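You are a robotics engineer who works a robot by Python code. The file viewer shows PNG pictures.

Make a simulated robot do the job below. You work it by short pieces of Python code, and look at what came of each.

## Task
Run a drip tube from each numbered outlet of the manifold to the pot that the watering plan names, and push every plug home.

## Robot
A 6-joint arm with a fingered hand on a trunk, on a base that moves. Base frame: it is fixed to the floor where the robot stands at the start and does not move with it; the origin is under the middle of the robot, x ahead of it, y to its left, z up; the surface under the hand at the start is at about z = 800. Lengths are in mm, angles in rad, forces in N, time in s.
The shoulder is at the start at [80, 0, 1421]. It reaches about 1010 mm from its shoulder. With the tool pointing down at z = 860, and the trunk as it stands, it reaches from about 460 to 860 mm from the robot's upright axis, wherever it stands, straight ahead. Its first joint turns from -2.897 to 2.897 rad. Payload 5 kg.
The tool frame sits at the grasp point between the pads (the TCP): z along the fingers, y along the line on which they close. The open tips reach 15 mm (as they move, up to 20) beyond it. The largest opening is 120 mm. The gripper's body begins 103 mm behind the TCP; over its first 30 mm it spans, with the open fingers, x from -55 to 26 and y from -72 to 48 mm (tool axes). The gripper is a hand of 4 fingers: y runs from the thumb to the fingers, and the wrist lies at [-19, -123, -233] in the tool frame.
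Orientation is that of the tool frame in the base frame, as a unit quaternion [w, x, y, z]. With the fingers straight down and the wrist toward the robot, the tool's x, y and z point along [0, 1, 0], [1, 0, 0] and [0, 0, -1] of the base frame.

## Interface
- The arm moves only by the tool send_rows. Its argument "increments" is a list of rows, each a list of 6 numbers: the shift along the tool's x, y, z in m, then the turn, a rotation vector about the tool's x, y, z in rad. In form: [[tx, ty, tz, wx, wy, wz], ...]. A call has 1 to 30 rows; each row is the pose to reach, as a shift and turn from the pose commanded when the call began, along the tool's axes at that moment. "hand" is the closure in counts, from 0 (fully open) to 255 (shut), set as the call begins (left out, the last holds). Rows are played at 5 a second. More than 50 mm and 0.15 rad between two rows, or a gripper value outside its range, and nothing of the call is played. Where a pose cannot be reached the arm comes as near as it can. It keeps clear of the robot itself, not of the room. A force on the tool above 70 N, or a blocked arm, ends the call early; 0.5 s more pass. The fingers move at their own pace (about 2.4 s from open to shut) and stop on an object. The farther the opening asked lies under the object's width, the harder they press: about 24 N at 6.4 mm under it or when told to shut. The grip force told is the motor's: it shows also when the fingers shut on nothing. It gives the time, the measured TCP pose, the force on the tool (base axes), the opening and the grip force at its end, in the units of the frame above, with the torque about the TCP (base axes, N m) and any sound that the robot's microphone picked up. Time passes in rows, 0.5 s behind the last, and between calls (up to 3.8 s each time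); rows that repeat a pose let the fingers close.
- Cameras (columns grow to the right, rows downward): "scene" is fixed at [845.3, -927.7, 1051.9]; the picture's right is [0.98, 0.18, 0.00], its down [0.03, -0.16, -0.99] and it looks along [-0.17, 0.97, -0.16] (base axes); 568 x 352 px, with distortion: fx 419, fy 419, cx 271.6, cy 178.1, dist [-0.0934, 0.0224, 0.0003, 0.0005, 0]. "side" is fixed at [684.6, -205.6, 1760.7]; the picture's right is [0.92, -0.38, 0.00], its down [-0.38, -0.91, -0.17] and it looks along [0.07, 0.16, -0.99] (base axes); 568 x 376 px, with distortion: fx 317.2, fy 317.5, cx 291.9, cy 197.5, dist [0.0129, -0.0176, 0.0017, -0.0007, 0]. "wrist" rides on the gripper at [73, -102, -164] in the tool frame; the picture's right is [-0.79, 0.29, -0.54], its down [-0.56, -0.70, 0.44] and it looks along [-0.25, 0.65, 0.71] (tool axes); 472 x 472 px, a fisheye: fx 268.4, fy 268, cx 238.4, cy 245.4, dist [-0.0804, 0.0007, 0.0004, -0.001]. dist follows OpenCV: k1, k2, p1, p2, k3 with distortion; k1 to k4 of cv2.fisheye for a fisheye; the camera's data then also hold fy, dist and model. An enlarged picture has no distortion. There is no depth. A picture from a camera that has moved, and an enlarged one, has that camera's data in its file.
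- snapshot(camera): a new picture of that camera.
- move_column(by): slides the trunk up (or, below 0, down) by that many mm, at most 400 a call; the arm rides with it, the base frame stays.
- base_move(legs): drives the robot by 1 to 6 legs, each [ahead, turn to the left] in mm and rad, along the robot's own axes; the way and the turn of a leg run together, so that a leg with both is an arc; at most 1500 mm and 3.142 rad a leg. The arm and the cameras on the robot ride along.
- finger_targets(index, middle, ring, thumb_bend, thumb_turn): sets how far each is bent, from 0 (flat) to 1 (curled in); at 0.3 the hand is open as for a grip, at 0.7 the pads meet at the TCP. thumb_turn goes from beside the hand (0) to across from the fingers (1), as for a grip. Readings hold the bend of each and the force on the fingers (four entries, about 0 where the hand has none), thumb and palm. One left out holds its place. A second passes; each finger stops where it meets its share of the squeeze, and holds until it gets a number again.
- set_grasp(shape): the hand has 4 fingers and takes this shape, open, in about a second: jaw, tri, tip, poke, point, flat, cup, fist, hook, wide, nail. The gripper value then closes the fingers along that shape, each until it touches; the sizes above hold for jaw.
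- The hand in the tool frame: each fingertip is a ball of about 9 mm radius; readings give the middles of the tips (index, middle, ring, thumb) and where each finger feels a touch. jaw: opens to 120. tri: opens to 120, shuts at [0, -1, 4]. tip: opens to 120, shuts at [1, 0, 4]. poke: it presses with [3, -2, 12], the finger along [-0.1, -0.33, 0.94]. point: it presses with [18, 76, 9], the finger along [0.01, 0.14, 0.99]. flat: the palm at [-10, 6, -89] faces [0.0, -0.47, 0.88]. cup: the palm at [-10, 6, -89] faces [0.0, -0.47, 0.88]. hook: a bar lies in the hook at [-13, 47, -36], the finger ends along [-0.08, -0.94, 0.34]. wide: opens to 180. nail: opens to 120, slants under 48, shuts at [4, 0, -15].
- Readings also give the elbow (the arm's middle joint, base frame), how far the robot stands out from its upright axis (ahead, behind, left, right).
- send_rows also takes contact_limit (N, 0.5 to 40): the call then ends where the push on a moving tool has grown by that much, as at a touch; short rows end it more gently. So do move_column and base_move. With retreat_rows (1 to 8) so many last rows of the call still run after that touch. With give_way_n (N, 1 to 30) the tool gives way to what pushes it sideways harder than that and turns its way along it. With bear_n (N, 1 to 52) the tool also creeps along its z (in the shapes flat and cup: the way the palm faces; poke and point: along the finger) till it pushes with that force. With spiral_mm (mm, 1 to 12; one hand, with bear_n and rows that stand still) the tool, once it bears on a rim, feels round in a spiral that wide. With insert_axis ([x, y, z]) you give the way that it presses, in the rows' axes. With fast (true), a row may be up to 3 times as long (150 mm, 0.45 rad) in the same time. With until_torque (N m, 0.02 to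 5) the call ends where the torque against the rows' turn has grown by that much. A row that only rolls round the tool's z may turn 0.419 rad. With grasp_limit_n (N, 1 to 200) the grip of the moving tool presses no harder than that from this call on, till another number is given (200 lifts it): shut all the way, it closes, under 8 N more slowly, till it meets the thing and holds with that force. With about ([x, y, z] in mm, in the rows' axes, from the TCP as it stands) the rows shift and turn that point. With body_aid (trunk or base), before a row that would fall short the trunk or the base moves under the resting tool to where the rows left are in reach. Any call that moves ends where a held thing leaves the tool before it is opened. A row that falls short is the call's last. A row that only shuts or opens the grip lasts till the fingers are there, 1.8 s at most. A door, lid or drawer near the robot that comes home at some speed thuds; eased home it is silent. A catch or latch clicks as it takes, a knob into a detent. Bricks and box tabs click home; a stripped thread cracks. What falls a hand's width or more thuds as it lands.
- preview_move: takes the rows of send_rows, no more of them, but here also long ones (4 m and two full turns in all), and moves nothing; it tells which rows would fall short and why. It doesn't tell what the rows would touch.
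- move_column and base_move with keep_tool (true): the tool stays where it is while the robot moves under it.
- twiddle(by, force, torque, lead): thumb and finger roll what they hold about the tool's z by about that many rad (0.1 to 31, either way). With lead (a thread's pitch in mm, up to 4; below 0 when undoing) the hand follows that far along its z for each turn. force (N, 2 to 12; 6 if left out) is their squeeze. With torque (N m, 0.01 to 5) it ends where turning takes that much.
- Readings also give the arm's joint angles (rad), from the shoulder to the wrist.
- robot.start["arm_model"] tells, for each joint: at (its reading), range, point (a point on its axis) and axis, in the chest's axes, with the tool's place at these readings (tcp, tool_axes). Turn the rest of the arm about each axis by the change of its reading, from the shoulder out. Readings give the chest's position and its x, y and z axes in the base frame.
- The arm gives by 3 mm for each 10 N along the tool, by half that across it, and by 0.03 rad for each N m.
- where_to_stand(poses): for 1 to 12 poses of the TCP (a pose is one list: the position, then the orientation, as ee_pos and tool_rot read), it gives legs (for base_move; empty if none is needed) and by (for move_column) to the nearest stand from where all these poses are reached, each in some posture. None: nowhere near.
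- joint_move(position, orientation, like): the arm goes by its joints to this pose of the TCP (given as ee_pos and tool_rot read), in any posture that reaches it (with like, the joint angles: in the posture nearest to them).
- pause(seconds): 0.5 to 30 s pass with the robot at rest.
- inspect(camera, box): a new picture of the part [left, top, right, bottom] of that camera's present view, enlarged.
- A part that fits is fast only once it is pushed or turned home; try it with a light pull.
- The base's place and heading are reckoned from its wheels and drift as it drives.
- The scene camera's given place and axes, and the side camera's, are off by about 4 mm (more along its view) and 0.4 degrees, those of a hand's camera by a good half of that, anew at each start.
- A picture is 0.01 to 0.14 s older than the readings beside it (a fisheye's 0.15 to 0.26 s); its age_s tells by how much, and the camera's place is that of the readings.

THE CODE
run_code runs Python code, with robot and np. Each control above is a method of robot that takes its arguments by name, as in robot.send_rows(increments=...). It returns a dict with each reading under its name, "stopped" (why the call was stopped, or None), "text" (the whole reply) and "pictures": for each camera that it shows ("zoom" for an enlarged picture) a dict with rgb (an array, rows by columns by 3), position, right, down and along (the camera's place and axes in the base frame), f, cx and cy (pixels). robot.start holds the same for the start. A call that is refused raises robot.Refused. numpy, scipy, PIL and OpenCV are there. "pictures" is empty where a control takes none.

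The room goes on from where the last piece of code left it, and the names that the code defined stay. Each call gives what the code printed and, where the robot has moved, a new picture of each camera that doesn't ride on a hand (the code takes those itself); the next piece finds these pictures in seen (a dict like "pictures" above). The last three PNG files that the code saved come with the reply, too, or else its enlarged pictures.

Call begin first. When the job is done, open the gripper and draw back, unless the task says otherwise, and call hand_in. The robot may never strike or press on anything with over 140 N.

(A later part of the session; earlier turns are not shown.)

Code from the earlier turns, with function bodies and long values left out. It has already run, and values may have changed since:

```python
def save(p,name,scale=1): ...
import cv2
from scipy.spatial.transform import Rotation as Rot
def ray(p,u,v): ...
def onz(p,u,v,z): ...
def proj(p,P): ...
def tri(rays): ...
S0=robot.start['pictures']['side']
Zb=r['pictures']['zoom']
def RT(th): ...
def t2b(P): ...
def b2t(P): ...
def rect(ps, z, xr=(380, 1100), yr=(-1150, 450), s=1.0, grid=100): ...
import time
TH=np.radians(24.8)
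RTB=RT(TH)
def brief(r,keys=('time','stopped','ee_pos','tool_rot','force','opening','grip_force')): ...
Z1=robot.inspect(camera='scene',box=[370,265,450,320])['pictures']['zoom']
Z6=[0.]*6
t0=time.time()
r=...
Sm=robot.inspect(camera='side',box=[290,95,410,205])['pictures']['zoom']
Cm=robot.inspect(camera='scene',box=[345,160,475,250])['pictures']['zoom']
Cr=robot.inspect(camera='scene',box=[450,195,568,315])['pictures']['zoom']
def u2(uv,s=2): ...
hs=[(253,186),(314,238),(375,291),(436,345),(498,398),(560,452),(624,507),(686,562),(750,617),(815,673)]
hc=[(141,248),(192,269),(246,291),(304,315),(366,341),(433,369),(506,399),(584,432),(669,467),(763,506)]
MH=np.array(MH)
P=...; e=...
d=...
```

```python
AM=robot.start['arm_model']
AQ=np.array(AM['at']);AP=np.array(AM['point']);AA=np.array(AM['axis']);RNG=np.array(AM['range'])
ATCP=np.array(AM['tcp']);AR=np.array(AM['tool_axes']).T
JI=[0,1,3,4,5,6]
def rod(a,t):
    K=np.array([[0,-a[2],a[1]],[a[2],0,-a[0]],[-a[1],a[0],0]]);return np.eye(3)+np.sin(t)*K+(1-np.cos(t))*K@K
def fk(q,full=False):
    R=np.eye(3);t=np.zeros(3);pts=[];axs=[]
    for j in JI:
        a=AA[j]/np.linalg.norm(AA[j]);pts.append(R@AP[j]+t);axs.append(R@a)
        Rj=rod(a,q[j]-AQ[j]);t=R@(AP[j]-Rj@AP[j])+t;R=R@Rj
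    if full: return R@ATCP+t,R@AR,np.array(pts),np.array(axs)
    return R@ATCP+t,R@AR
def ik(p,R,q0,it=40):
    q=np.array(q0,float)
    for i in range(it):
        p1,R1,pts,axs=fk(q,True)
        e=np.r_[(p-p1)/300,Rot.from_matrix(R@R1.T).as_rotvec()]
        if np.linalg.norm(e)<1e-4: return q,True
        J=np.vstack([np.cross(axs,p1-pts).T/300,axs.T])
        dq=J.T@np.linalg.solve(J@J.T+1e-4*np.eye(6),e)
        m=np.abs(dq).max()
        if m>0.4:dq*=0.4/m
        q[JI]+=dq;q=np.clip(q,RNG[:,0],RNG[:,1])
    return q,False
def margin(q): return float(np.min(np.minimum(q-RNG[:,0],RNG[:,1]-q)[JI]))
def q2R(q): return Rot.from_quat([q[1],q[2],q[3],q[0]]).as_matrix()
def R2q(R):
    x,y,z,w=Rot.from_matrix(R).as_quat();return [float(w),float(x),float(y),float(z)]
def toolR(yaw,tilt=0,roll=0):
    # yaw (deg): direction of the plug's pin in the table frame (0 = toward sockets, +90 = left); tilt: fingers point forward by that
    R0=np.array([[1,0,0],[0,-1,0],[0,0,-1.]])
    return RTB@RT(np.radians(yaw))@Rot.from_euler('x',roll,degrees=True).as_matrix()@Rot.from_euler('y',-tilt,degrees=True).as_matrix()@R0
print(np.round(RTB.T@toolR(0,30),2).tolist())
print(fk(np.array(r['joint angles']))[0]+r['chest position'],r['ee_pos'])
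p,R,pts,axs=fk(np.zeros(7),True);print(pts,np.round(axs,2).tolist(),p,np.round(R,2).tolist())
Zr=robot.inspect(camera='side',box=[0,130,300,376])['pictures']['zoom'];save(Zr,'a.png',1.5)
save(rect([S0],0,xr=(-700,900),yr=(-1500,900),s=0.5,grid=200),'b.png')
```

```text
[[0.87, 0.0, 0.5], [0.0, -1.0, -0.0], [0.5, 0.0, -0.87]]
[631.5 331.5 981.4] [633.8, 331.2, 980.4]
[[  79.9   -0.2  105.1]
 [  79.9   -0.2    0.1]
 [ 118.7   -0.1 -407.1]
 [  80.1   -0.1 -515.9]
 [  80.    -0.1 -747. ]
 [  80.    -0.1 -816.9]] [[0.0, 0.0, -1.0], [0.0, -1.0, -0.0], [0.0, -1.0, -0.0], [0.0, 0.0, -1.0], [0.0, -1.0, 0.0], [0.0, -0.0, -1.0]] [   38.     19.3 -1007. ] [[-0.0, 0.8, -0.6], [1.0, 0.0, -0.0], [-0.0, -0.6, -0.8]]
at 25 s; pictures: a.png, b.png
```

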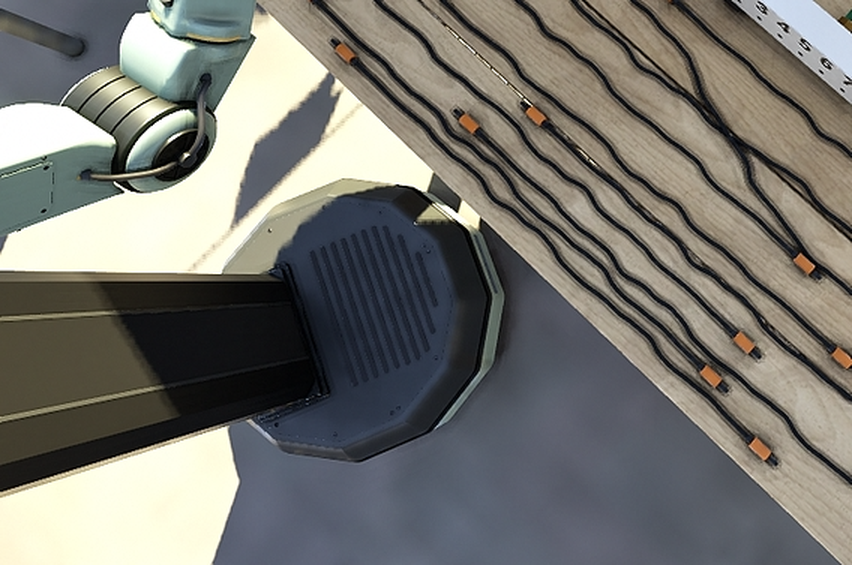

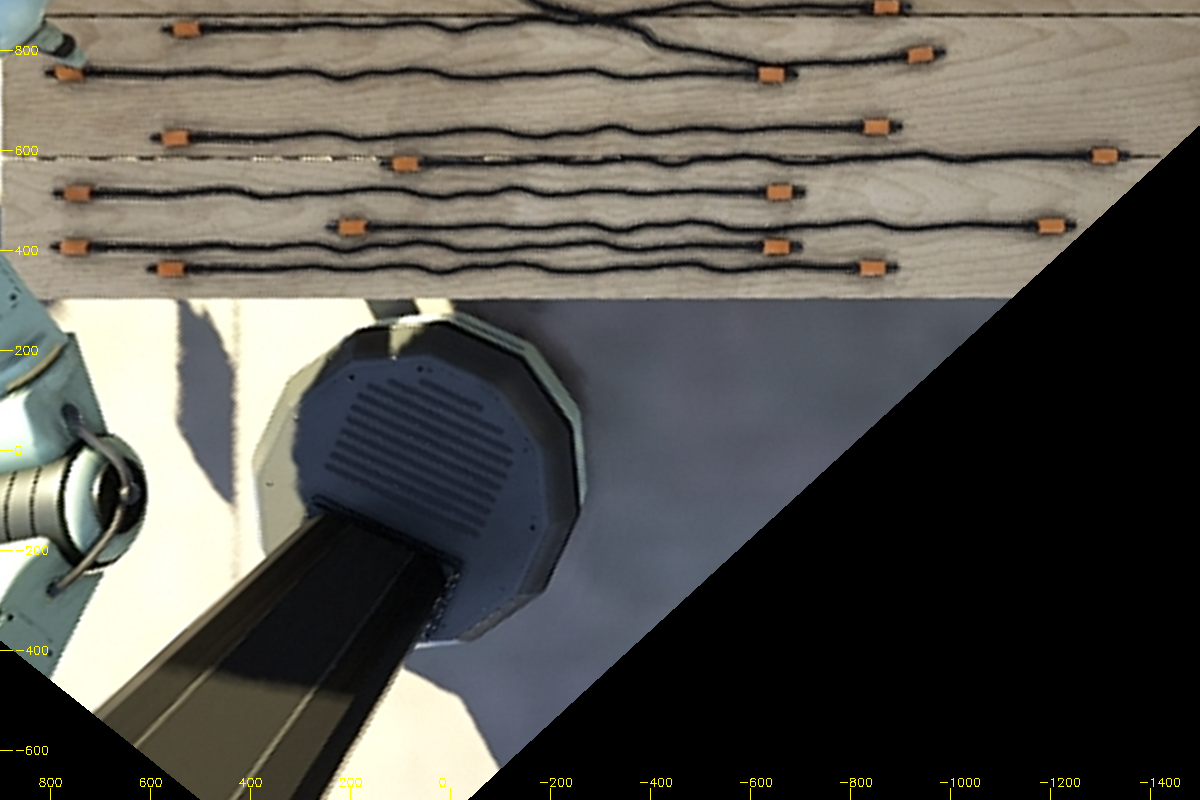

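```python
def solve_stand(Pt,R,bx,by,hd,cz,seeds=None,all_=False):
    # Pt table frame; R base-frame tool rotation; base at (bx,by) table frame with heading hd (deg, table frame)
    Rb=RT(np.radians(hd));p=Rb.T@(np.array(Pt,float)-[bx,by,cz]);Rc=Rb.T@RTB.T@R
    wc=p+Rc@np.array([-19,-123,-233.]);az=np.arctan2(wc[1],wc[0]-80)
    out=[]
    for s in (seeds or [(0,-1.3,0),(0,-1.3,1.5),(0,-1.3,-1.5),(1.,-1.3,0),(-1.,-1.3,0),(0,-1.3,2.6),(0,-1.3,-2.6)]):
        q,ok=ik(p,Rc,[-az,0.6,0,1.2,*s])
        if ok:
            el=Rb@fk(q,True)[2][2]+[bx,by,cz]
            out.append((margin(q),q,el))
    out.sort(key=lambda a:-a[0])
    return out if all_ else (out[0] if out else None)
def show(s): return 'none' if s is None else 'm %.2f q %s el %s'%(s[0],np.round(s[1],2).tolist(),np.round(s[2]))
for tilt in (20,35):
  for cz in (1250,1350):
    print('tilt',tilt,'cz',cz)
    for dy in (-100,100,200,300,400):
        print(' ins',dy,show(solve_stand([840,0,840],toolR(0,tilt),40,dy,-90,cz)))
    for X in (430,800):
      for dy in (-200,0,200,400):
        print(' L',X,dy,show(solve_stand([X,0,805],toolR(90,tilt),40,dy,-90,cz)))
      for dy in (300,500,700):
        print(' R',X,dy,show(solve_stand([X,0,805],toolR(-90,tilt),40,dy,-90,cz)))
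```

```text
tilt 20 cz 1250
 ins -100 none
 ins 100 m 0.57 q [-1.72, 1.03, 0.0, 0.6, -0.7, -1.43, 1.87] el [ 404.   73. 1072.]
 ins 200 m 0.63 q [-1.57, 0.98, 0.0, 0.69, -0.66, -1.38, 1.73] el [ 400.  122. 1056.]
 ins 300 m 0.58 q [-1.43, 1.02, 0.0, 0.61, -0.63, -1.26, 1.63] el [ 404.  170. 1070.]
 ins 400 none
 L 430 -200 m 0.32 q [-2.17, -0.02, 0.0, 2.24, -0.11, -1.51, 0.68] el [  64. -263.  842.]
 L 430 0 m 0.19 q [-1.5, -0.16, 0.0, 2.38, 0.32, -1.56, 0.16] el [ 14. -78. 842.]
 L 430 200 m 0.22 q [-0.89, 0.03, 0.0, 2.19, 0.65, -1.79, -0.28] el [ 79.  89. 844.]
 L 430 400 m 0.14 q [-0.57, 0.36, 0.0, 1.72, 0.75, -1.86, -0.57] el [138. 167. 883.]
 R 430 300 none
 R 430 500 none
 R 430 700 none
 L 800 -200 m 0.90 q [-1.85, 0.81, 0.0, 0.94, 0.11, -1.03, 0.37] el [ 349. -192.  997.]
 L 800 0 m 0.84 q [-1.54, 0.72, 0.0, 1.1, 0.32, -1.17, 0.06] el [338. -88. 971.]
 L 800 200 m 0.82 q [-1.24, 0.85, 0.0, 0.85, 0.51, -1.18, -0.28] el [ 354.   13. 1011.]
 L 800 400 none
 R 800 300 none
 R 800 500 none
 R 800 700 none
tilt 20 cz 1350
 ins -100 none
 ins 100 none
 ins 200 none
 ins 300 none
 ins 400 none
 L 430 -200 m 0.54 q [-2.17, -0.12, 0.0, 2.03, -0.12, -1.2, 0.72] el [  31. -286.  941.]
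 L 430 0 m 0.41 q [-1.5, -0.26, 0.0, 2.15, 0.34, -1.25, 0.05] el [-27. -75. 947.]
 L 430 200 m 0.46 q [-0.89, -0.07, 0.0, 1.98, 0.63, -1.54, -0.46] el [ 49. 113. 941.]
 L 430 400 m 0.35 q [-0.57, 0.3, 0.0, 1.52, 0.72, -1.66, -0.76] el [124. 188. 972.]
 R 430 300 none
 R 430 500 m 0.02 q [-1.01, 0.61, 0.0, 1.02, -0.65, -1.99, 2.54] el [ 264.  280. 1038.]
 R 430 700 none
 L 800 -200 m 0.49 q [-1.85, 0.87, 0.0, 0.53, 0.16, -0.68, 0.31] el [ 362. -188. 1116.]
 L 800 0 m 0.76 q [-1.54, 0.73, 0.0, 0.8, 0.38, -0.89, -0.05] el [ 340.  -88. 1072.]
 L 800 200 none
 L 800 400 none
 R 800 300 none
 R 800 500 none
 R 800 700 none
tilt 35 cz 1250
 ins -100 none
 ins 100 m 0.66 q [-1.73, 0.79, 0.0, 0.97, -0.75, -1.34, 1.95] el [354.  70. 993.]
 ins 200 m 0.74 q [-1.58, 0.77, 0.0, 1.02, -0.69, -1.26, 1.82] el [350. 121. 984.]
 ins 300 m 0.85 q [-1.42, 0.79, 0.0, 0.97, -0.61, -1.15, 1.71] el [353. 173. 992.]
 ins 400 m 0.77 q [-1.28, 0.88, 0.0, 0.81, -0.55, -1.01, 1.62] el [ 363.  222. 1019.]
 L 430 -200 m 0.32 q [-2.02, -0.13, 0.0, 2.24, 0.16, -1.27, 0.69] el [  28. -286.  841.]
 L 430 0 m 0.27 q [-1.32, -0.18, 0.0, 2.29, 0.64, -1.51, 0.12] el [  6. -71. 843.]
 L 430 200 m 0.19 q [-0.78, 0.07, 0.0, 2.03, 0.88, -1.82, -0.22] el [ 87.  73. 847.]
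 L 430 400 m 0.10 q [-0.52, 0.44, 0.0, 1.5, 0.92, -1.91, -0.51] el [143. 138. 899.]
 R 430 300 none
 R 430 500 none
 R 430 700 m 0.37 q [-0.83, 1.0, 0.0, 0.46, -0.84, -1.63, 2.63] el [ 307.  375. 1061.]
 L 800 -200 m 0.90 q [-1.77, 0.76, 0.0, 0.93, 0.42, -0.93, 0.29] el [ 342. -218.  981.]
 L 800 0 m 0.89 q [-1.46, 0.73, 0.0, 1.0, 0.62, -1.11, -0.0] el [ 337. -112.  971.]
 L 800 200 m 0.50 q [-1.17, 0.96, 0.0, 0.54, 0.81, -1.13, -0.41] el [ 368.  -19. 1049.]
 L 800 400 none
 R 800 300 none
 R 800 500 none
 R 800 700 none
tilt 35 cz 1350
 ins -100 none
 ins 100 m 0.56 q [-1.73, 0.83, 0.0, 0.6, -0.84, -1.11, 2.2] el [ 363.   71. 1105.]
 ins 200 m 0.65 q [-1.58, 0.79, 0.0, 0.69, -0.78, -1.03, 2.05] el [ 356.  122. 1090.]
 ins 300 m 0.57 q [-1.42, 0.83, 0.0, 0.61, -0.74, -0.9, 1.95] el [ 362.  172. 1103.]
 ins 400 none
 L 430 -200 m 0.56 q [-2.02, -0.2, 0.0, 2.0, 0.18, -0.97, 0.63] el [   2. -298.  943.]
 L 430 0 m 0.52 q [-1.32, -0.25, 0.0, 2.05, 0.68, -1.26, -0.08] el [-22. -64. 946.]
 L 430 200 m 0.38 q [-0.78, 0.0, 0.0, 1.8, 0.85, -1.63, -0.45] el [ 68.  92. 943.]
 L 430 400 m 0.28 q [-0.52, 0.41, 0.0, 1.25, 0.86, -1.73, -0.73] el [138. 148. 992.]
 R 430 300 none
 R 430 500 m 0.10 q [-1.09, 0.53, 0.0, 1.05, -0.81, -1.9, 2.72] el [ 252.  308. 1019.]
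 R 430 700 none
 L 800 -200 m 0.41 q [-1.77, 0.86, 0.0, 0.44, 0.63, -0.59, 0.01] el [ 367. -213. 1113.]
 L 800 0 m 0.55 q [-1.46, 0.79, 0.0, 0.59, 0.77, -0.84, -0.27] el [ 354. -114. 1090.]
 L 800 200 none
 L 800 400 none
 R 800 300 none
 R 800 500 none
 R 800 700 none
at 25 s; pictures: none, as the robot has not moved
```

```python
LAST=r
def upd(r):
    global LAST
    LAST=r
    if r.get('stopped'): print('STOPPED:',r['stopped'])
    return r
def pose(): return np.array(LAST['ee_pos'],float),q2R(LAST['tool_rot'])
def rows_to(p0,R0,targets,step=35,rstep=0.11,ease=True):
    rows=[];pc,Rc=p0,R0
    for p1,R1 in targets:
        rv=Rot.from_matrix(Rc.T@R1).as_rotvec()
        n=max(1,int(np.ceil(max(np.linalg.norm(p1-pc)/step,np.linalg.norm(rv)/rstep))))
        for i in range(1,n+1):
            s=i/n;p=pc+(p1-pc)*s;R=Rc@Rot.from_rotvec(rv*s).as_matrix();rows.append((p,R))
        pc,Rc=p1,R1
    return rows
def rel(p0,R0,rows):
    return [[float(x) for x in np.r_[R0.T@(p-p0)/1000,Rot.from_matrix(R0.T@R).as_rotvec()]] for p,R in rows]
def path(targets,step=35,rstep=0.11,hold=0,check=True,**kw):
    p0,R0=pose();rows=rows_to(p0,R0,targets,step,rstep);rows+= [rows[-1]]*hold
    i=0
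    while i<len(rows):
        ch=rows[i:i+24];inc=rel(p0,R0,ch)
        if check:
            pv=robot.preview_move(increments=inc)
            if check=='print': print(pv['text'])
            if not preview_ok(pv): print('PREVIEW:',pv['text']);raise RuntimeError('unreachable')
        r=upd(robot.send_rows(increments=inc,**kw))
        if r['stopped']: return r
        p0,R0=ch[-1];i+=24
    return r
def go(p,R=None,**kw):
    if R is None: R=pose()[1]
    return path([(np.array(p,float),R)],**kw)
def st():
    p,R=pose();Rt=RTB.T@R
    b=LAST['robot x, y, heading'];bt=b2t([b[0],b[1],0])
    print('t %.0f tcpT'%LAST['time'],b2t(p),'xaxis',np.round(Rt[:,0],2).tolist(),'F',b2t(LAST['force']),'open',LAST['opening'],'gf',LAST['grip_force'],'q',np.round(LAST['joint angles'],2).tolist(),'base',bt[:2],'%.1f'%np.degrees(b[2]-TH),'cz',LAST['chest position'][2])
pv=robot.preview_move(increments=[[0,0,-0.02,0,0,0]]);print(pv)
pv=robot.preview_move(increments=[[0,0.5,0,0,0,0]]);print(pv)
upd(robot.set_grasp(shape='tip'))
r=upd(robot.base_move(legs=[[60,0],[0,float(TH-np.pi/2)]]));print(r['text']);st()
```

```text
{'stopped': None, 'text': 'every row is in reach\nfingertips at the last pose, as now bent (base frame): [[640.0, 342.0, 997.0], [639.0, 321.0, 998.0], [626.0, 298.0, 1073.0], [631.0, 332.0, 999.0]]', 'every row is in reach': '', 'fingertips at the last pose, as now bent (base frame)': [[640.0, 342.0, 997.0], [639.0, 321.0, 998.0], [626.0, 298.0, 1073.0], [631.0, 332.0, 999.0]], 'pictures': {}}
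{'stopped': None, 'text': 'would fall short: row 1 (row 1: the arm is stretched; short by 280.0 mm and 0.0 rad; no clear posture reaches the last pose from here; it does with the base 450.0 mm ahead and 0.0 to the left; with body_aid the robot looks for a place from which the rows are in reach)\nfingertips at the last pose, as now bent (base frame): [[1140.0, 342.0, 977.0], [1139.0, 321.0, 978.0], [1126.0, 298.0, 1053.0], [1131.0, 332.0, 979.0]]', 'would fall short': 'row 1 (row 1: the arm is stretched; short by 280.0 mm and 0.0 rad; no clear posture reaches the last pose from here; it does with the base 450.0 mm ahead and 0.0 to the left; with body_aid the robot looks for a place from which the rows are in reach)', 'fingertips at the last pose, as now bent (base frame)': [[1140.0, 342.0, 977.0], [1139.0, 321.0, 978.0], [1126.0, 298.0, 1053.0], [1131.0, 332.0, 979.0]], 'pictures': {}}
time: 30.3
ee_pos: [631.7, -428.0, 981.4]
tool_rot: [-0.001, 0.975, 0.221, 0.001]
force: [0.8, 0.1, -0.4]
ft_torque: [0.01, 0.01, 0.01]
opening: 109.2
grip_force: 0.0
shape: tip
bend: [0.31, 0.93, 0.95, 0.33, 0.97]
finger forces: [0.0, 0.1, 0.0, 0.0, 0.0, 0.0]
fingertips: [[0.2, 67.7, 3.0], [-10.5, -3.8, -55.8], [-32.9, -8.9, -65.3], [-0.9, -70.5, 2.4]]
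joint angles: [-0.625, 0.469, 0.0, 1.632, -0.358, -1.555, 0.529]
elbow: [288.1, -178.5, 1075.7]
trunk travel left (down, up): [-700.0, 140.0]
robot x, y, heading: [60.2, 2.0, -1.124]
stands out: [714.0, 296.0, 421.0, 338.0]
chest position: [58.0, 0.7, 1421.3]
chest axes: [[0.4324, -0.9017, -0.0001], [0.9017, 0.4324, 0.0001], [0.0, -0.0001, 1.0]]
t 30 tcpT [ 393.9 -653.5  981.4] xaxis [1.0, 0.01, 0.0] F [ 0.8 -0.2 -0.4] open 109.2 gf 0.0 q [-0.62, 0.47, 0.0, 1.63, -0.36, -1.56, 0.53] base [ 55.5 -23.4] -89.2 cz 1421.3
at 30 s; pictures: scene, side
```

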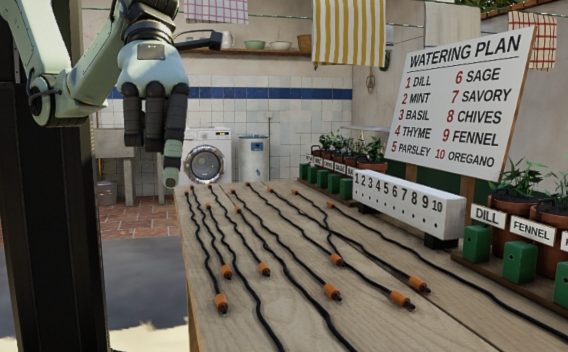

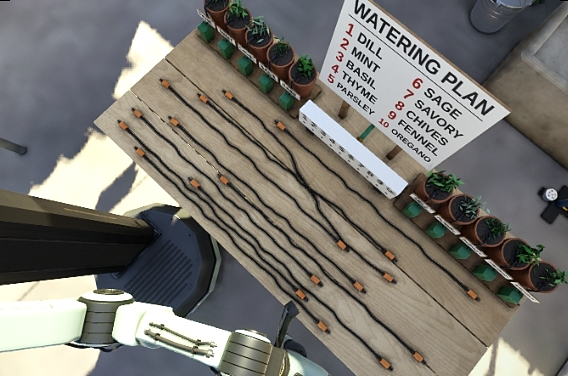

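```python
def preview_ok(pv): return 'every row is in reach' in pv['text']
def sidemap(xr=(370,900),yr=(-1100,300),boxes=None,z=803,s=1.1,name='map.png'):
    ps=[robot.snapshot(camera='side')['pictures']['side']]
    for b in (boxes or [[90,30,290,190],[330,220,530,376],[150,120,350,280],[230,80,430,240],[250,200,450,360],[340,150,540,310]]):
        ps.append(robot.inspect(camera='side',box=b)['pictures']['zoom'])
    im=rect(ps,z,xr,yr,s=s)
    if name: save(im,name)
    return ps,im
t0=time.time();PS0,im0=sidemap();print(time.time()-t0)
go(t2b([560,-330,1020]),toolR(0,30));st()
upd(robot.move_column(by=-140,keep_tool=True));st()
def wsnap(name=None,scale=2):
    w=robot.snapshot(camera='wrist')['pictures']['wrist']
    if name: save(w,name,scale)
    return w
w=wsnap('w.png')
```

```text
9.974113702774048
t 39 tcpT [ 560.3 -330.3 1018.6] xaxis [0.87, 0.0, 0.5] F [-0.4  0.3 -0.5] open 109.2 gf 0.0 q [-1.29, 0.15, 0.0, 2.11, -0.5, -1.59, 1.3] base [ 55.5 -23.4] -89.1 cz 1420.8
t 41 tcpT [ 560.4 -329.7 1020.1] xaxis [0.87, 0.0, 0.5] F [0.7 0.1 0.1] open 109.2 gf 0.2 q [-1.29, 0.42, 0.0, 2.26, -0.54, -1.96, 1.08] base [ 55.5 -23.4] -89.1 cz 1282.0
at 42 s; pictures: scene, side, map.png, w.png
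```

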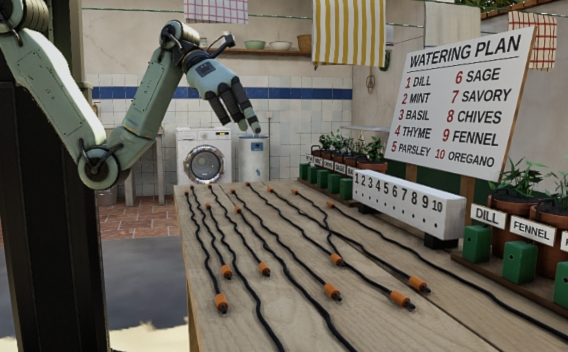

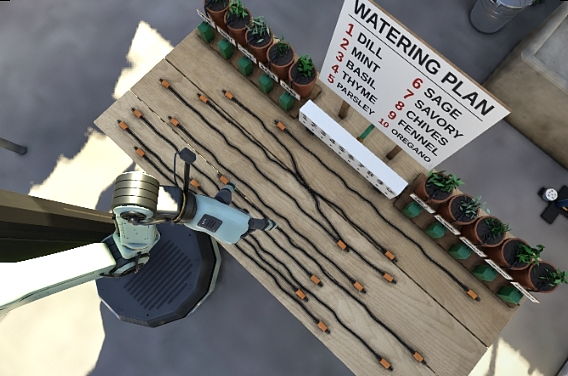

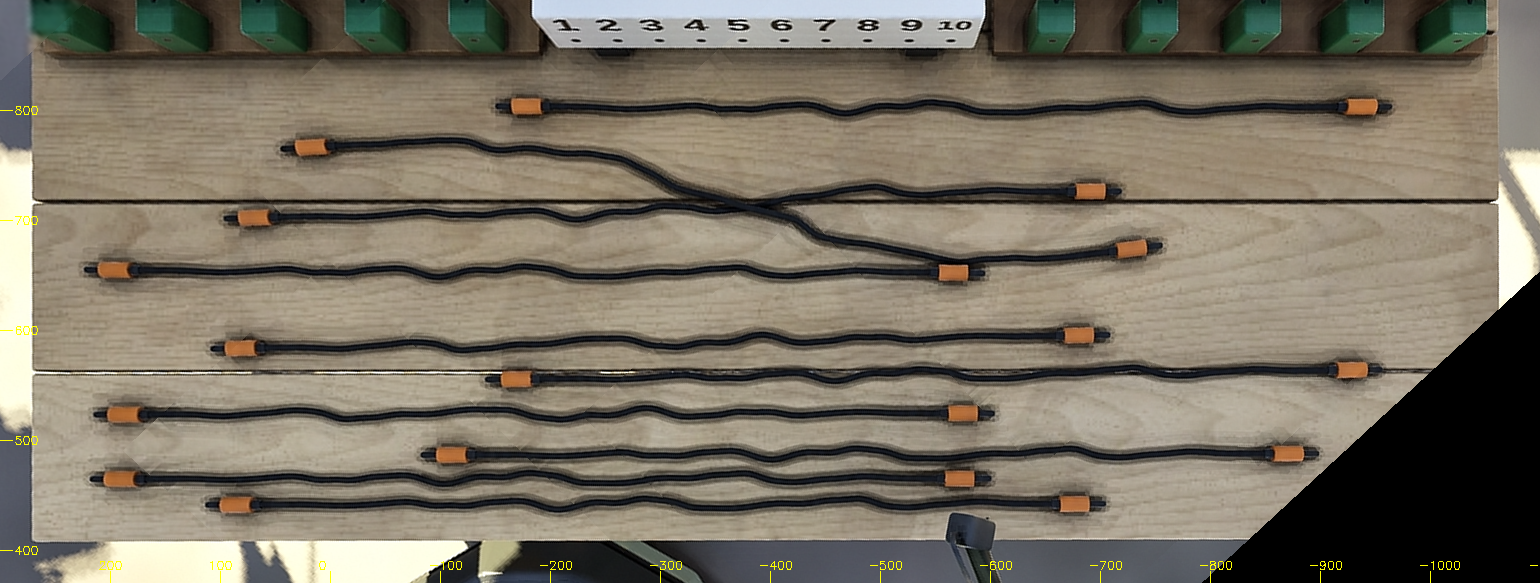

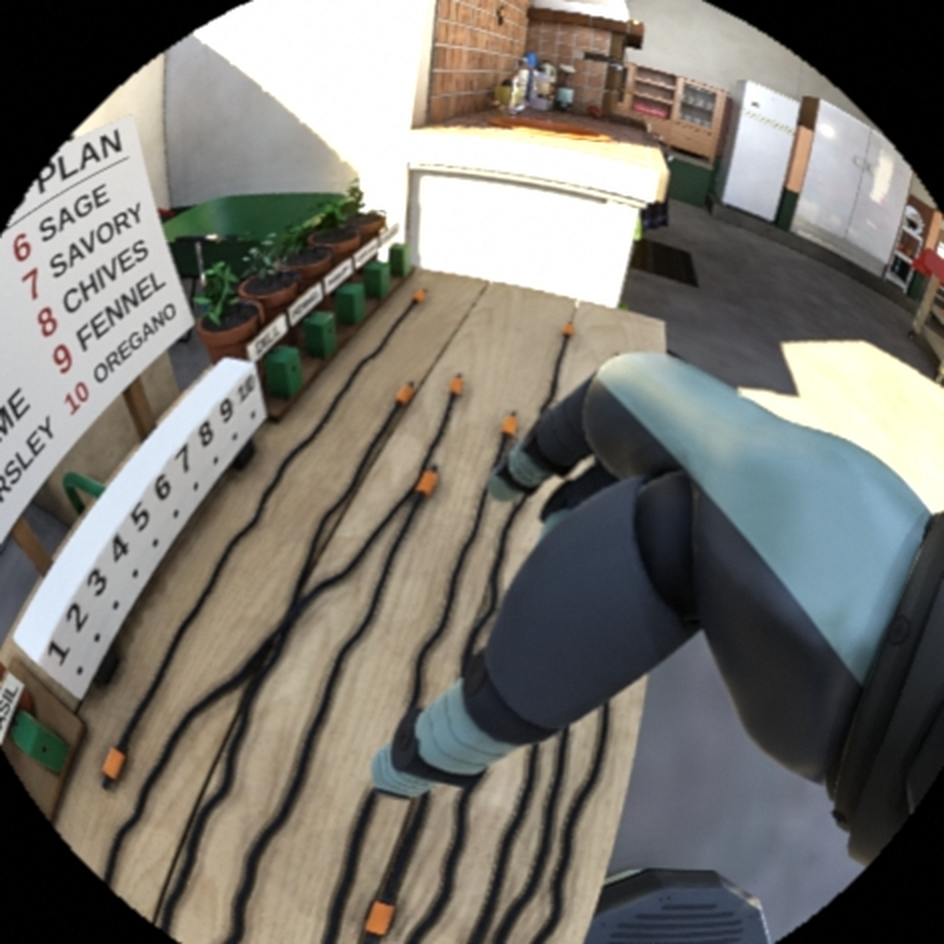

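```python
go(t2b([740,-330,880]),toolR(0,30));st()
w=wsnap('w.png')
print({a:(b if a!='rgb' else b.shape) for a,b in w.items()})
print(proj(w,MH))
def zoom_at(cam,full,P,half):
    u,v=proj(full,P)[0];h,wd=full['rgb'].shape[:2]
    hx=half if cam=='wrist' else half*1.5
    u=min(max(u,hx),wd-hx);v=min(max(v,half),h-half)
    return robot.inspect(camera=cam,box=[int(u-hx),int(v-half),int(u-hx)+int(2*hx),int(v-half)+int(2*half)])['pictures']['zoom']
z=zoom_at('wrist',w,MH[4],70);print({a:(b if a!='rgb' else b.shape) for a,b in z.items()})
def mark(p,Ps,name,scale=2,col=(255,0,0)):
    im=cv2.resize(p['rgb'],None,fx=scale,fy=scale,interpolation=cv2.INTER_CUBIC)
    if len(Ps):
      for u,v in proj(p,Ps):
        if abs(u)<5000 and abs(v)<5000: cv2.drawMarker(im,(int(round((u+.5)*scale-.5)),int(round((v+.5)*scale-.5))),col,cv2.MARKER_CROSS,9,1)
    if name: save(im,name)
    return im
mark(z,MH,'z.png')
```

```text
t 46 tcpT [ 739.4 -328.2  881.1] xaxis [0.87, 0.0, 0.5] F [ 0.1 -0.4 -0.2] open 109.2 gf 0.1 q [-1.37, 0.53, 0.0, 1.52, -0.55, -1.44, 1.46] base [ 55.5 -23.4] -89.1 cz 1282.1
{'position': array([ 749.1,   96.5, 1060.8]), 'right': array([-0.7, -0.7,  0.1]), 'down': array([-0.5,  0.5, -0.7]), 'along': array([ 0.4, -0.5, -0.7]), 'f': 268.4, 'cx': 238.4, 'cy': 245.4, 'fy': 268.0, 'dist': array([-0.1,  0. ,  0. , -0. ]), 'model': 'fisheye', 'age_s': 0.238, 'rgb': (472, 472, 3)}
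[[ 84.8 361.4]
 [100.5 330.7]
 [117.3 300.9]
 [134.4 273.2]
 [150.2 248.6]
 [165.  226.9]
 [178.5 207.7]
 [190.4 191.9]
 [200.9 178. ]
 [210.1 166. ]]
{'position': array([ 749.5,   96.6, 1060.4]), 'right': array([-0.7, -0.7,  0.1]), 'down': array([-0.5,  0.5, -0.7]), 'along': array([ 0.4, -0.5, -0.7]), 'f': 718.5, 'cx': 521.2, 'cy': 226.6, 'age_s': 0.225, 'rgb': (472, 472, 3)}
at 47 s; pictures: scene, side, w.png, z.png
```

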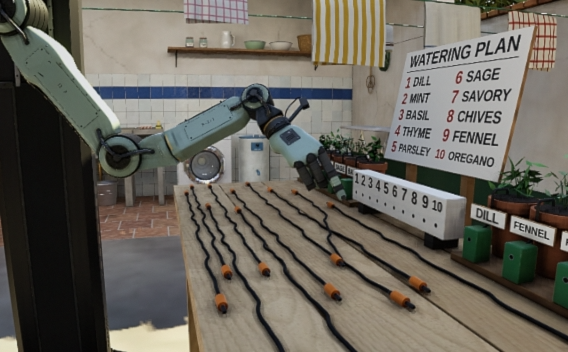

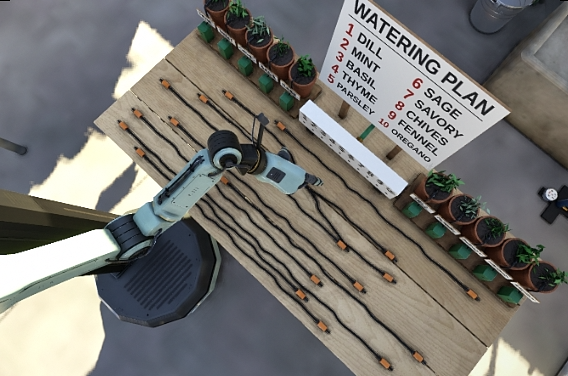

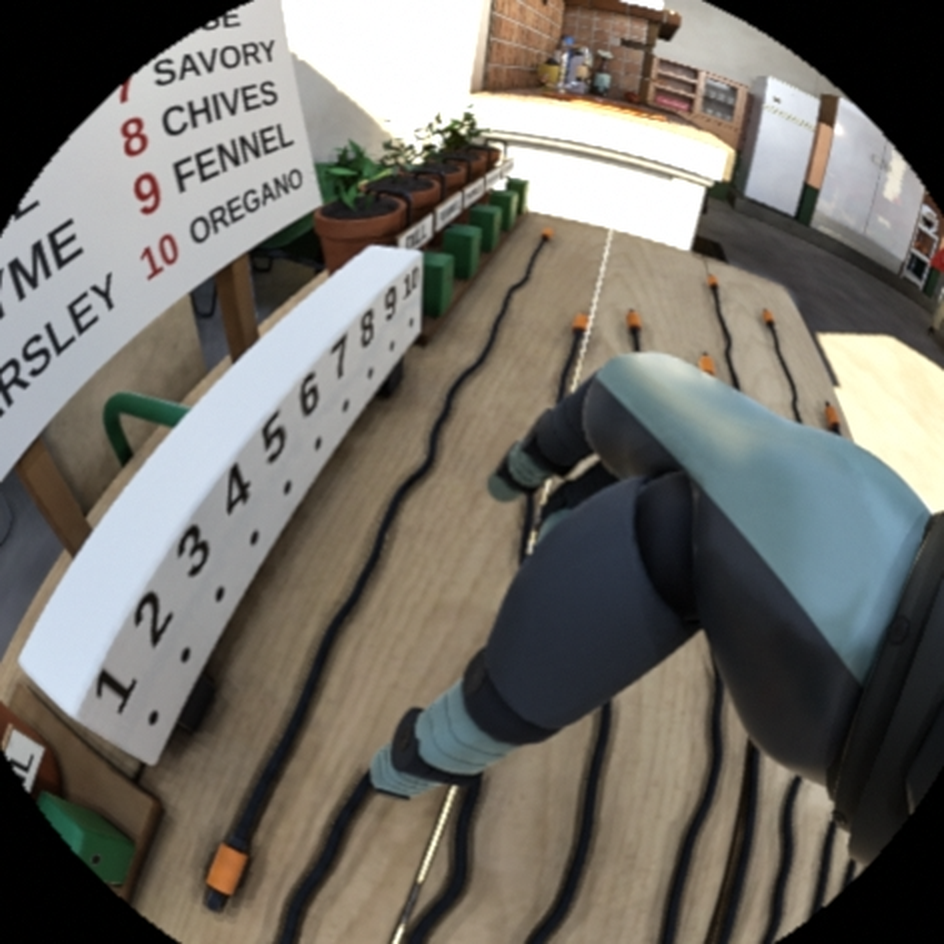

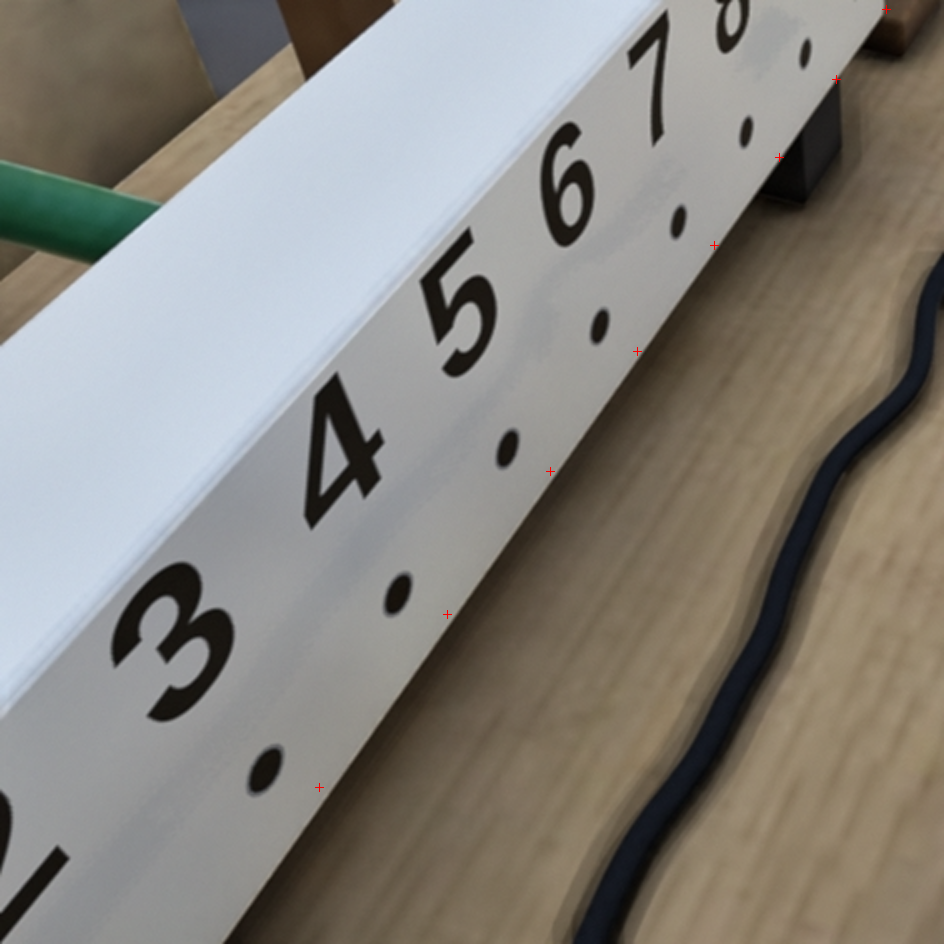

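```python
def blobs(p,amin=15,amax=4000):
    g=cv2.cvtColor(p['rgb'],cv2.COLOR_RGB2GRAY).astype(np.float32)
    g=cv2.GaussianBlur(g,(0,0),0.8)
    bg=cv2.morphologyEx(g,cv2.MORPH_CLOSE,cv2.getStructuringElement(cv2.MORPH_ELLIPSE,(45,45)))
    m=((g<0.58*bg)).astype(np.uint8)
    n,lab,stt,cen=cv2.connectedComponentsWithStats(m)
    out=[]
    for i in range(1,n):
        a=stt[i,4]
        if not amin<a<amax: continue
        x,y,w_,h_=stt[i,:4]
        if x==0 or y==0 or x+w_>=g.shape[1] or y+h_>=g.shape[0]: continue
        ys,xs=np.nonzero(lab==i);C=np.cov(np.stack([xs,ys]));ev=np.sqrt(np.maximum(np.linalg.eigvalsh(C),1e-6))*2
        fill=a/(np.pi*ev[0]*ev[1])
        if fill>0.93: out.append(dict(uv=cen[i],a=a,ax=ev*2,fill=fill,bg=float(bg[ys,xs].mean())))
    return out
bl=blobs(z)
for b in bl: print(b)
G0=MH.copy()
OBS=[]
def holes_in(z,G,tol=14):
    out={}
    for b in blobs(z):
        o,d=ray(z,*b['uv'])
        dist=np.linalg.norm(np.cross(G-o,d),axis=1);k=int(np.argmin(dist))
        dep=(G[k]-o)@z['along'];size=b['ax'][1]*dep/z['f']
        if dist[k]<tol and 4.5<size<11 and (k not in out or dist[k]<out[k][1]): out[k]=(b['uv'],dist[k],size)
    return out
print(holes_in(z,G0))
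G0=MH+t2b([9,0,2])
print(holes_in(z,G0))
```

```text
{'uv': array([402.1,  26.5]), 'a': np.int32(51), 'ax': array([ 4.6, 14.3]), 'fill': np.float64(0.9908814246372991), 'bg': 171.17625427246094}
{'uv': array([372.6,  65.6]), 'a': np.int32(66), 'ax': array([ 5.6, 15. ]), 'fill': np.float64(0.9900700184064932), 'bg': 168.4489288330078}
{'uv': array([338.8, 110.5]), 'a': np.int32(86), 'ax': array([ 6.7, 16.4]), 'fill': np.float64(0.9871762304783304), 'bg': 162.105712890625}
{'uv': array([299.4, 163.1]), 'a': np.int32(111), 'ax': array([ 8. , 17.9]), 'fill': np.float64(0.9895860883167509), 'bg': 159.44711303710938}
{'uv': array([253.3, 223.9]), 'a': np.int32(149), 'ax': array([ 9.4, 20.3]), 'fill': np.float64(0.9935599512839308), 'bg': 152.1687774658203}
{'uv': array([198.6, 296.7]), 'a': np.int32(198), 'ax': array([11.3, 22.4]), 'fill': np.float64(0.994714934303482), 'bg': 154.76487731933594}
{'uv': array([132.1, 384.8]), 'a': np.int32(268), 'ax': array([13.1, 26.1]), 'fill': np.float64(0.9962895742165518), 'bg': 146.72547912597656}
{8: (array([402.1,  26.5]), np.float64(10.115693762904062), np.float64(7.533508537593263)), 7: (array([372.6,  65.6]), np.float64(9.984388767535073), np.float64(7.410269783085806)), 6: (array([338.8, 110.5]), np.float64(9.478259481829731), np.float64(7.561473511110317)), 5: (array([299.4, 163.1]), np.float64(9.261907695164336), np.float64(7.656555862183198)), 4: (array([253.3, 223.9]), np.float64(9.068330414247036), np.float64(7.992792882640971)), 3: (array([198.6, 296.7]), np.float64(8.971486995717543), np.float64(8.088781035229113)), 2: (array([132.1, 384.8]), np.float64(8.615283940021037), np.float64(8.567106461169837))}
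{8: (array([402.1,  26.5]), np.float64(2.8132204103016583), np.float64(7.529504665659555)), 7: (array([372.6,  65.6]), np.float64(2.5381962989234435), np.float64(7.406069842572104)), 6: (array([338.8, 110.5]), np.float64(1.7375955205391265), np.float64(7.556881934217628)), 5: (array([299.4, 163.1]), np.float64(1.477351574108843), np.float64(7.651544645787854)), 4: (array([253.3, 223.9]), np.float64(0.8214816202254343), np.float64(7.98712380436864)), 3: (array([198.6, 296.7]), np.float64(0.3028614962749809), np.float64(8.082520464729)), 2: (array([132.1, 384.8]), np.float64(0.9341572485367305), np.float64(8.559806249273045))}
at 47 s; pictures: none, as the robot has not moved
```

```python
def collect(ks=(1,5,8),half=55):
    upd(robot.pause(seconds=0.6))
    w=wsnap();n=0
    for k in ks:
        u,v=proj(w,G0[k])[0]
        if np.hypot(u-238,v-245)>215: continue
        z=zoom_at('wrist',w,G0[k],half)
        hh=holes_in(z,G0,10)
        for kk,(uv,d,s) in hh.items():
            OBS.append(dict(k=kk,uv=uv,cam={a:b for a,b in z.items() if a!='rgb'},view=len(VIEWS)));n+=1
    VIEWS.append((pose(),LAST['joint angles']));return n
VIEWS=[]
t0=time.time()
print(collect())
for P,o in [([790,-300,860],(0,30)),([700,-260,860],(0,30)),([740,-380,900],(35,30)),([760,-330,880],(70,20)),([740,-330,930],(90,5)),([720,-330,870],(30,50)),([750,-260,900],(-20,35)),([760,-200,900],(0,10))]:
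    try:
        go(t2b(P),toolR(*o));print(collect());st()
    except RuntimeError as e: print(e)
print(time.time()-t0)
```

```text
16
15
t 53 tcpT [ 790.4 -301.1  859.1] xaxis [0.87, 0.0, 0.5] F [ 0.9 -0.1  0. ] open 109.2 gf 0.1 q [-1.43, 0.63, 0.0, 1.27, -0.59, -1.35, 1.59] base [ 55.5 -23.4] -89.1 cz 1282.1
19
t 56 tcpT [ 699.5 -260.9  859.4] xaxis [0.87, 0.0, 0.5] F [-0.4  0.4 -0.7] open 109.2 gf 0.1 q [-1.49, 0.4, 0.0, 1.67, -0.61, -1.52, 1.54] base [ 55.5 -23.4] -89.1 cz 1282.1
12
t 60 tcpT [ 739.2 -379.   899.3] xaxis [0.71, 0.49, 0.5] F [ 0.3 -0.6 -0.7] open 109.2 gf 0.1 q [-1.1, 0.56, 0.0, 1.53, 0.06, -1.29, 0.7] base [ 55.5 -23.4] -89.1 cz 1282.1
3
t 64 tcpT [ 761.2 -330.5  881.3] xaxis [0.32, 0.88, 0.34] F [0.8 0.7 0.2] open 109.2 gf 0.0 q [-1.09, 0.7, 0.0, 1.27, 0.36, -1.34, 0.04] base [ 55.5 -23.4] -89.1 cz 1282.1
7
t 67 tcpT [ 740.3 -329.5  930.8] xaxis [0.0, 1.0, 0.08] F [ 0.1  0.  -0.1] open 109.2 gf 0.0 q [-1.12, 0.76, 0.0, 1.36, 0.33, -1.54, -0.32] base [ 55.5 -23.4] -89.1 cz 1282.1
14
t 72 tcpT [ 719.6 -330.4  868.7] xaxis [0.56, 0.32, 0.76] F [-0.   0.1  0.8] open 109.2 gf 0.1 q [-1.1, 0.31, 0.0, 1.67, 0.22, -0.97, 0.87] base [ 55.5 -23.4] -89.1 cz 1282.1
16
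t 77 tcpT [ 749.5 -260.6  899.9] xaxis [0.77, -0.28, 0.57] F [-0.3  0.6  0.3] open 109.2 gf 0.0 q [-1.57, 0.62, 0.0, 1.37, -0.82, -1.65, 1.93] base [ 55.5 -23.4] -89.1 cz 1282.1
10
t 81 tcpT [ 759.3 -199.9  899.8] xaxis [0.98, -0.01, 0.18] F [-0.1  0.8 -0.3] open 109.2 gf 0.1 q [-1.6, 0.8, 0.0, 1.19, -0.67, -1.78, 1.46] base [ 55.5 -23.4] -89.1 cz 1282.1
61.84599232673645
at 82 s; pictures: scene, side, 122_zoom.png, 123_zoom.png, 124_zoom.png
```

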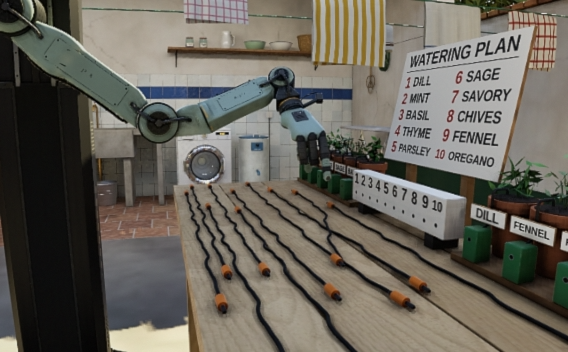

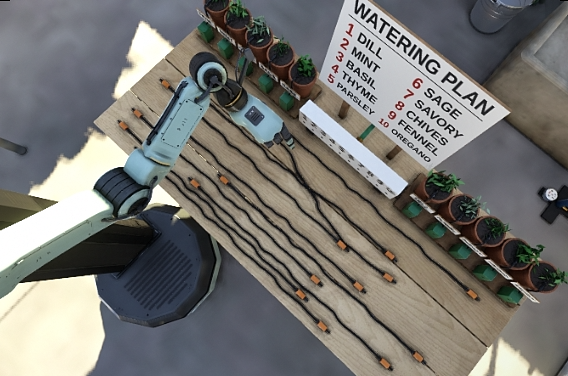

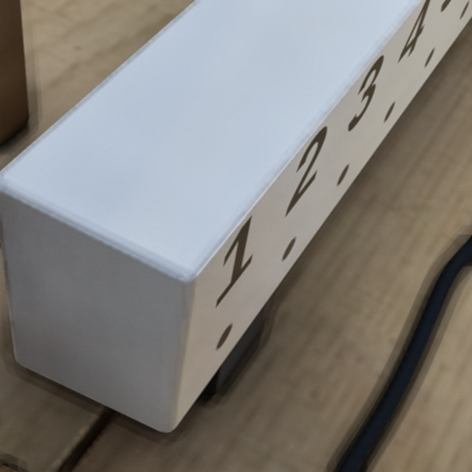

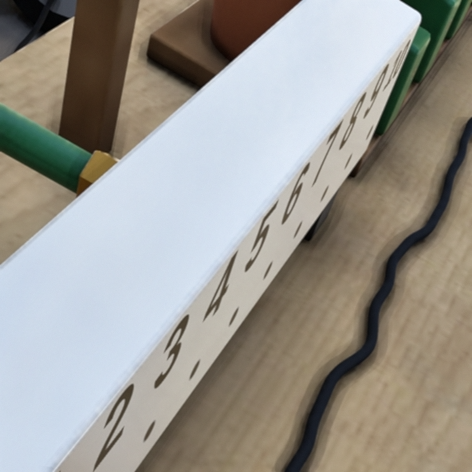

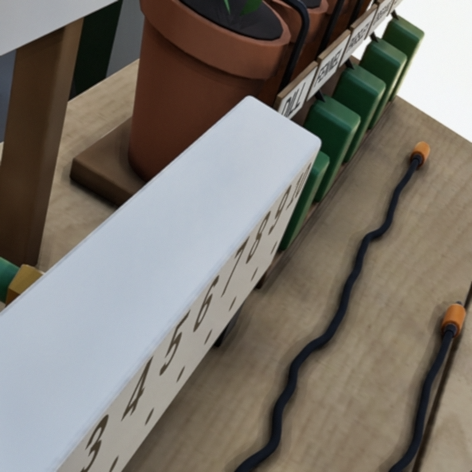

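```python
from scipy.optimize import least_squares
def camfix(c,x):
    Rc=np.stack([c['right'],c['down'],c['along']],1)
    R2=Rc@Rot.from_rotvec(x[3:6]).as_matrix();o=dict(c)
    o['position']=np.array(c['position'])+Rc@x[:3];o['right'],o['down'],o['along']=R2.T
    return o
def holesG(x):
    d=t2b([np.sin(x[3]),-np.cos(x[3]),x[5]]);return t2b(x[:3])+np.outer(np.arange(10),d)*x[4]
def res(x,prior=True):
    G=holesG(x[6:]);out=[]
    for ob in OBS:
        c=camfix(ob['cam'],x[:6]);dep=(G[ob['k']]-c['position'])@c['along']
        out+=list((proj(c,G[ob['k']])[0]-ob['uv'])*dep/c['f'])
    if prior: out+=list(x[:3]/2.5*0.8)+list(x[3:6]/0.004*0.8)+[x[11]/0.001]
    return np.array(out)
x0=np.r_[np.zeros(6),862,-234,842,0,36.5,0]
s=least_squares(res,x0,loss='soft_l1',f_scale=0.7,x_scale=[1,1,1,.003,.003,.003,1,1,1,.003,.1,.003])
print(np.round(s.x,4).tolist());e=res(s.x,False).reshape(-1,2);print('rms',np.sqrt((e**2).mean()))
for v in range(len(VIEWS)):
    m=np.array([o['view']==v for o in OBS]);print(v,m.sum(),np.round(e[m].mean(0),2).tolist(),np.round(e[m].std(0),2).tolist())
print(np.round(np.sqrt(np.diag(np.linalg.inv(s.jac.T@s.jac)))*0.5,4).tolist())
```

```text
[1.2134, -0.976, 0.7342, 0.001, 0.0042, -0.0027, 854.2418, -233.2472, 850.2124, 0.0108, 36.0529, -0.0002]
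rms 0.8611702400910606
0 16 [-0.57, 0.25] [0.17, 0.19]
1 15 [-0.12, -1.02] [0.11, 0.17]
2 19 [0.06, -0.4] [0.14, 0.08]
3 12 [0.56, 0.34] [0.19, 0.12]
4 3 [-0.13, -0.94] [0.08, 0.16]
5 7 [0.17, 0.03] [0.3, 0.14]
6 14 [-0.12, 0.28] [0.1, 0.09]
7 16 [0.47, 0.03] [0.14, 0.17]
8 10 [0.79, 1.19] [3.07, 0.93]
[0.4875, 0.4495, 0.5227, 0.0011, 0.0015, 0.0012, 0.246, 0.2314, 0.3314, 0.0016, 0.0615, 0.0005]
at 82 s; pictures: none, as the robot has not moved
```

```python
OBS=[o for o in OBS if o['view']!=8]
s=least_squares(res,s.x,loss='soft_l1',f_scale=0.7,x_scale=[1,1,1,.003,.003,.003,1,1,1,.003,.1,.003]);print(np.round(s.x,4).tolist())
XW=s.x[:6].copy();Gb=holesG(s.x[6:])
HX,HZ=854.,850.
HOLE={k+1:np.array([HX,-233.-36*k,HZ]) for k in range(10)}
RTB0=RTB.copy()
LOC=dict(th=TH+s.x[9]);LOC['off']=Gb[4]-RT(LOC['th'])@HOLE[5];LOC['off'][2]=0
def t2b(P): return np.array(P,float)@RT(LOC['th']).T+LOC['off']
def b2t(P): return (np.array(P,float)-LOC['off'])@RT(LOC['th'])
def v2t(v): return np.array(v,float)@RT(LOC['th'])
# fixed cameras in the table frame
def cam0(c):
    o=dict(c)
    for k in ('position','right','down','along'): o[k]=np.array(c[k],float)@RTB0
    return o
XF={}
for nm,c,uvs in (('side',Sm,hs),('scene',Cm,hc)):
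    uv=np.array([u2(a) for a in uvs]);H=np.array([HOLE[k] for k in range(1,11)])
    f=lambda x:np.r_[((proj(camfix(cam0(c),x),H)-uv)/0.4).ravel(),x[:3]/[4,4,6],x[3:]/0.007]
    q=least_squares(f,np.zeros(6),x_scale=[1,1,1,.003,.003,.003]);XF[nm]=q.x;print(nm,np.round(q.x,4).tolist(),np.abs(q.fun[:20]).max()*0.4)
def fixpic(cam,c):
    if cam=='wrist':
        o=camfix(c,XW);o['position']=b2t(o['position'])
        for k in ('right','down','along'): o[k]=v2t(o[k])
        return o
    return camfix(cam0(c),XF[cam])
def snap(cam): return fixpic(cam,robot.snapshot(camera=cam)['pictures'][cam])
def insp(cam,box): return fixpic(cam,robot.inspect(camera=cam,box=[int(b) for b in box])['pictures']['zoom'])
def zoom_at(cam,full,P,half):
    u,v=proj(full,P)[0];h,wd=full['rgb'].shape[:2]
    hx=half if cam=='wrist' else half*1.5
    u=min(max(u,hx),wd-hx);v=min(max(v,half),h-half)
    return insp(cam,[int(u-hx),int(v-half),int(u-hx)+int(2*hx),int(v-half)+int(2*half)])
def wsnap(name=None,scale=2):
    w=snap('wrist')
    if name: save(w,name,scale)
    return w
def pose(): return b2t(LAST['ee_pos']),RT(LOC['th']).T@q2R(LAST['tool_rot'])
def toolR(yaw,tilt=0,roll=0):
    R0=np.array([[1,0,0],[0,-1,0],[0,0,-1.]])
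    return RT(np.radians(yaw))@Rot.from_euler('x',roll,degrees=True).as_matrix()@Rot.from_euler('y',-tilt,degrees=True).as_matrix()@R0
def base():
    b=LAST['robot x, y, heading'];bt=b2t([b[0],b[1],0]);return bt[0],bt[1],np.degrees(b[2]-LOC['th'])
def st():
    p,R=pose();b=base()
    print('t %.0f tcp'%LAST['time'],p,'yaw %.1f tilt %.1f'%(np.degrees(np.arctan2(R[0,1],-R[1,1])),np.degrees(np.arcsin(R[2,0]))),'F',v2t(LAST['force']),'open',LAST['opening'],'gf',LAST['grip_force'],'q',np.round(LAST['joint angles'],2)[JI].tolist(),'base %.0f %.0f %.1f'%b,'cz',LAST['chest position'][2])
def rect(ps,z,xr=(380,1100),yr=(-1150,450),s=1.0,grid=100):
    W=int((yr[1]-yr[0])*s);H=int((xr[1]-xr[0])*s)
    cc,rr=np.meshgrid(np.arange(W),np.arange(H))
    P=np.stack([xr[1]-rr/s,yr[1]-cc/s,np.full(cc.shape,z)],-1).reshape(-1,3)
    out=np.zeros((H,W,3),np.uint8)
    for p in ps:
        uv=proj(p,P).reshape(H,W,2).astype(np.float32)
        im=cv2.remap(p['rgb'],uv[...,0],uv[...,1],cv2.INTER_CUBIC)
        h,w=p['rgb'].shape[:2]
        m=(uv[...,0]>1)&(uv[...,0]<w-2)&(uv[...,1]>1)&(uv[...,1]<h-2)&(((P-p['position'])@p['along'])>0).reshape(H,W)
        out[m]=im[m]
    out=np.ascontiguousarray(out)
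    if grid:
        for x in range(int(np.ceil(xr[0]/grid))*grid,int(xr[1]),grid):
            r_=int((xr[1]-x)*s);cv2.line(out,(0,r_),(12,r_),(255,255,0),1);cv2.putText(out,str(x),(14,r_+4),0,0.4,(255,255,0),1)
        for y in range(int(np.ceil(yr[0]/grid))*grid,int(yr[1]),grid):
            c_=int((yr[1]-y)*s);cv2.line(out,(c_,H-12),(c_,H),(255,255,0),1);cv2.putText(out,str(y),(c_-12,H-14),0,0.4,(255,255,0),1)
    return out
PS0=[fixpic('side',p) for p in PS0]
def orange(rgb):
    h=cv2.cvtColor(rgb,cv2.COLOR_RGB2HSV).astype(int)
    return ((h[...,0]>=6)&(h[...,0]<=20)&(h[...,1]>140)&(h[...,2]>70)).astype(np.uint8)
def plugs_in_map(im,xr=(370,900),yr=(-1100,300),s=1.1):
    n,lab,stt,cen=cv2.connectedComponentsWithStats(cv2.morphologyEx(orange(im),cv2.MORPH_OPEN,np.ones((3,3))))
    out=[]
    for i in range(1,n):
        if stt[i,4]>100*s*s:
            ys,xs=np.nonzero(lab==i);ev,V=np.linalg.eigh(np.cov(np.stack([-ys,-xs])))
            out.append((round(xr[1]-cen[i][1]/s),round(yr[1]-cen[i][0]/s),round(np.degrees(np.arctan2(V[1,1],V[0,1]))%180),int(stt[i,4]/s/s)))
    return out
print(plugs_in_map(rect(PS0,807,(370,900),(-1100,300),1.1,0)))
go([740,-178,850],toolR(90,30),hand=180);st()
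w=wsnap('w.png');z=zoom_at('wrist',w,[803,-178,807],40);mark(z,[[803,-178,807]],'z.png')
```

```text
[1.0849, -1.2751, -0.43, 0.0007, 0.0057, -0.0021, 854.7077, -232.9065, 850.1878, 0.0089, 36.2073, 0.0001]
side [-0.4843, -2.9793, 1.8176, 0.0039, 0.003, -0.0021] 0.5181065142360239
scene [-3.2617, -4.193, 13.6047, 0.0046, 0.0039, -0.002] 0.22846712247508094
[(809, -932, 93, 353), (809, -177, 89, 314), (771, 18, 88, 322), (733, -687, 93, 287), (708, 69, 90, 302), (680, -724, 98, 295), (660, 196, 90, 308), (659, -563, 87, 271), (603, -677, 92, 266), (590, 81, 91, 279), (572, -924, 91, 289), (562, -168, 90, 297), (532, -572, 91, 290), (530, 186, 90, 329), (496, -865, 88, 294), (494, -110, 91, 304), (472, 190, 91, 311), (473, -569, 91, 272), (450, -673, 89, 273), (448, 85, 89, 319)]
t 87 tcp [ 740.3 -178.8  851.4] yaw 90.4 tilt 29.9 F [ 0.2  0.  -0.1] open 34.9 gf 0.1 q [-1.2, 0.62, 1.28, 0.64, -1.4, -0.14] base 57 -16 -89.6 cz 1282.1
at 87 s; pictures: scene, side, w.png, z.png
```

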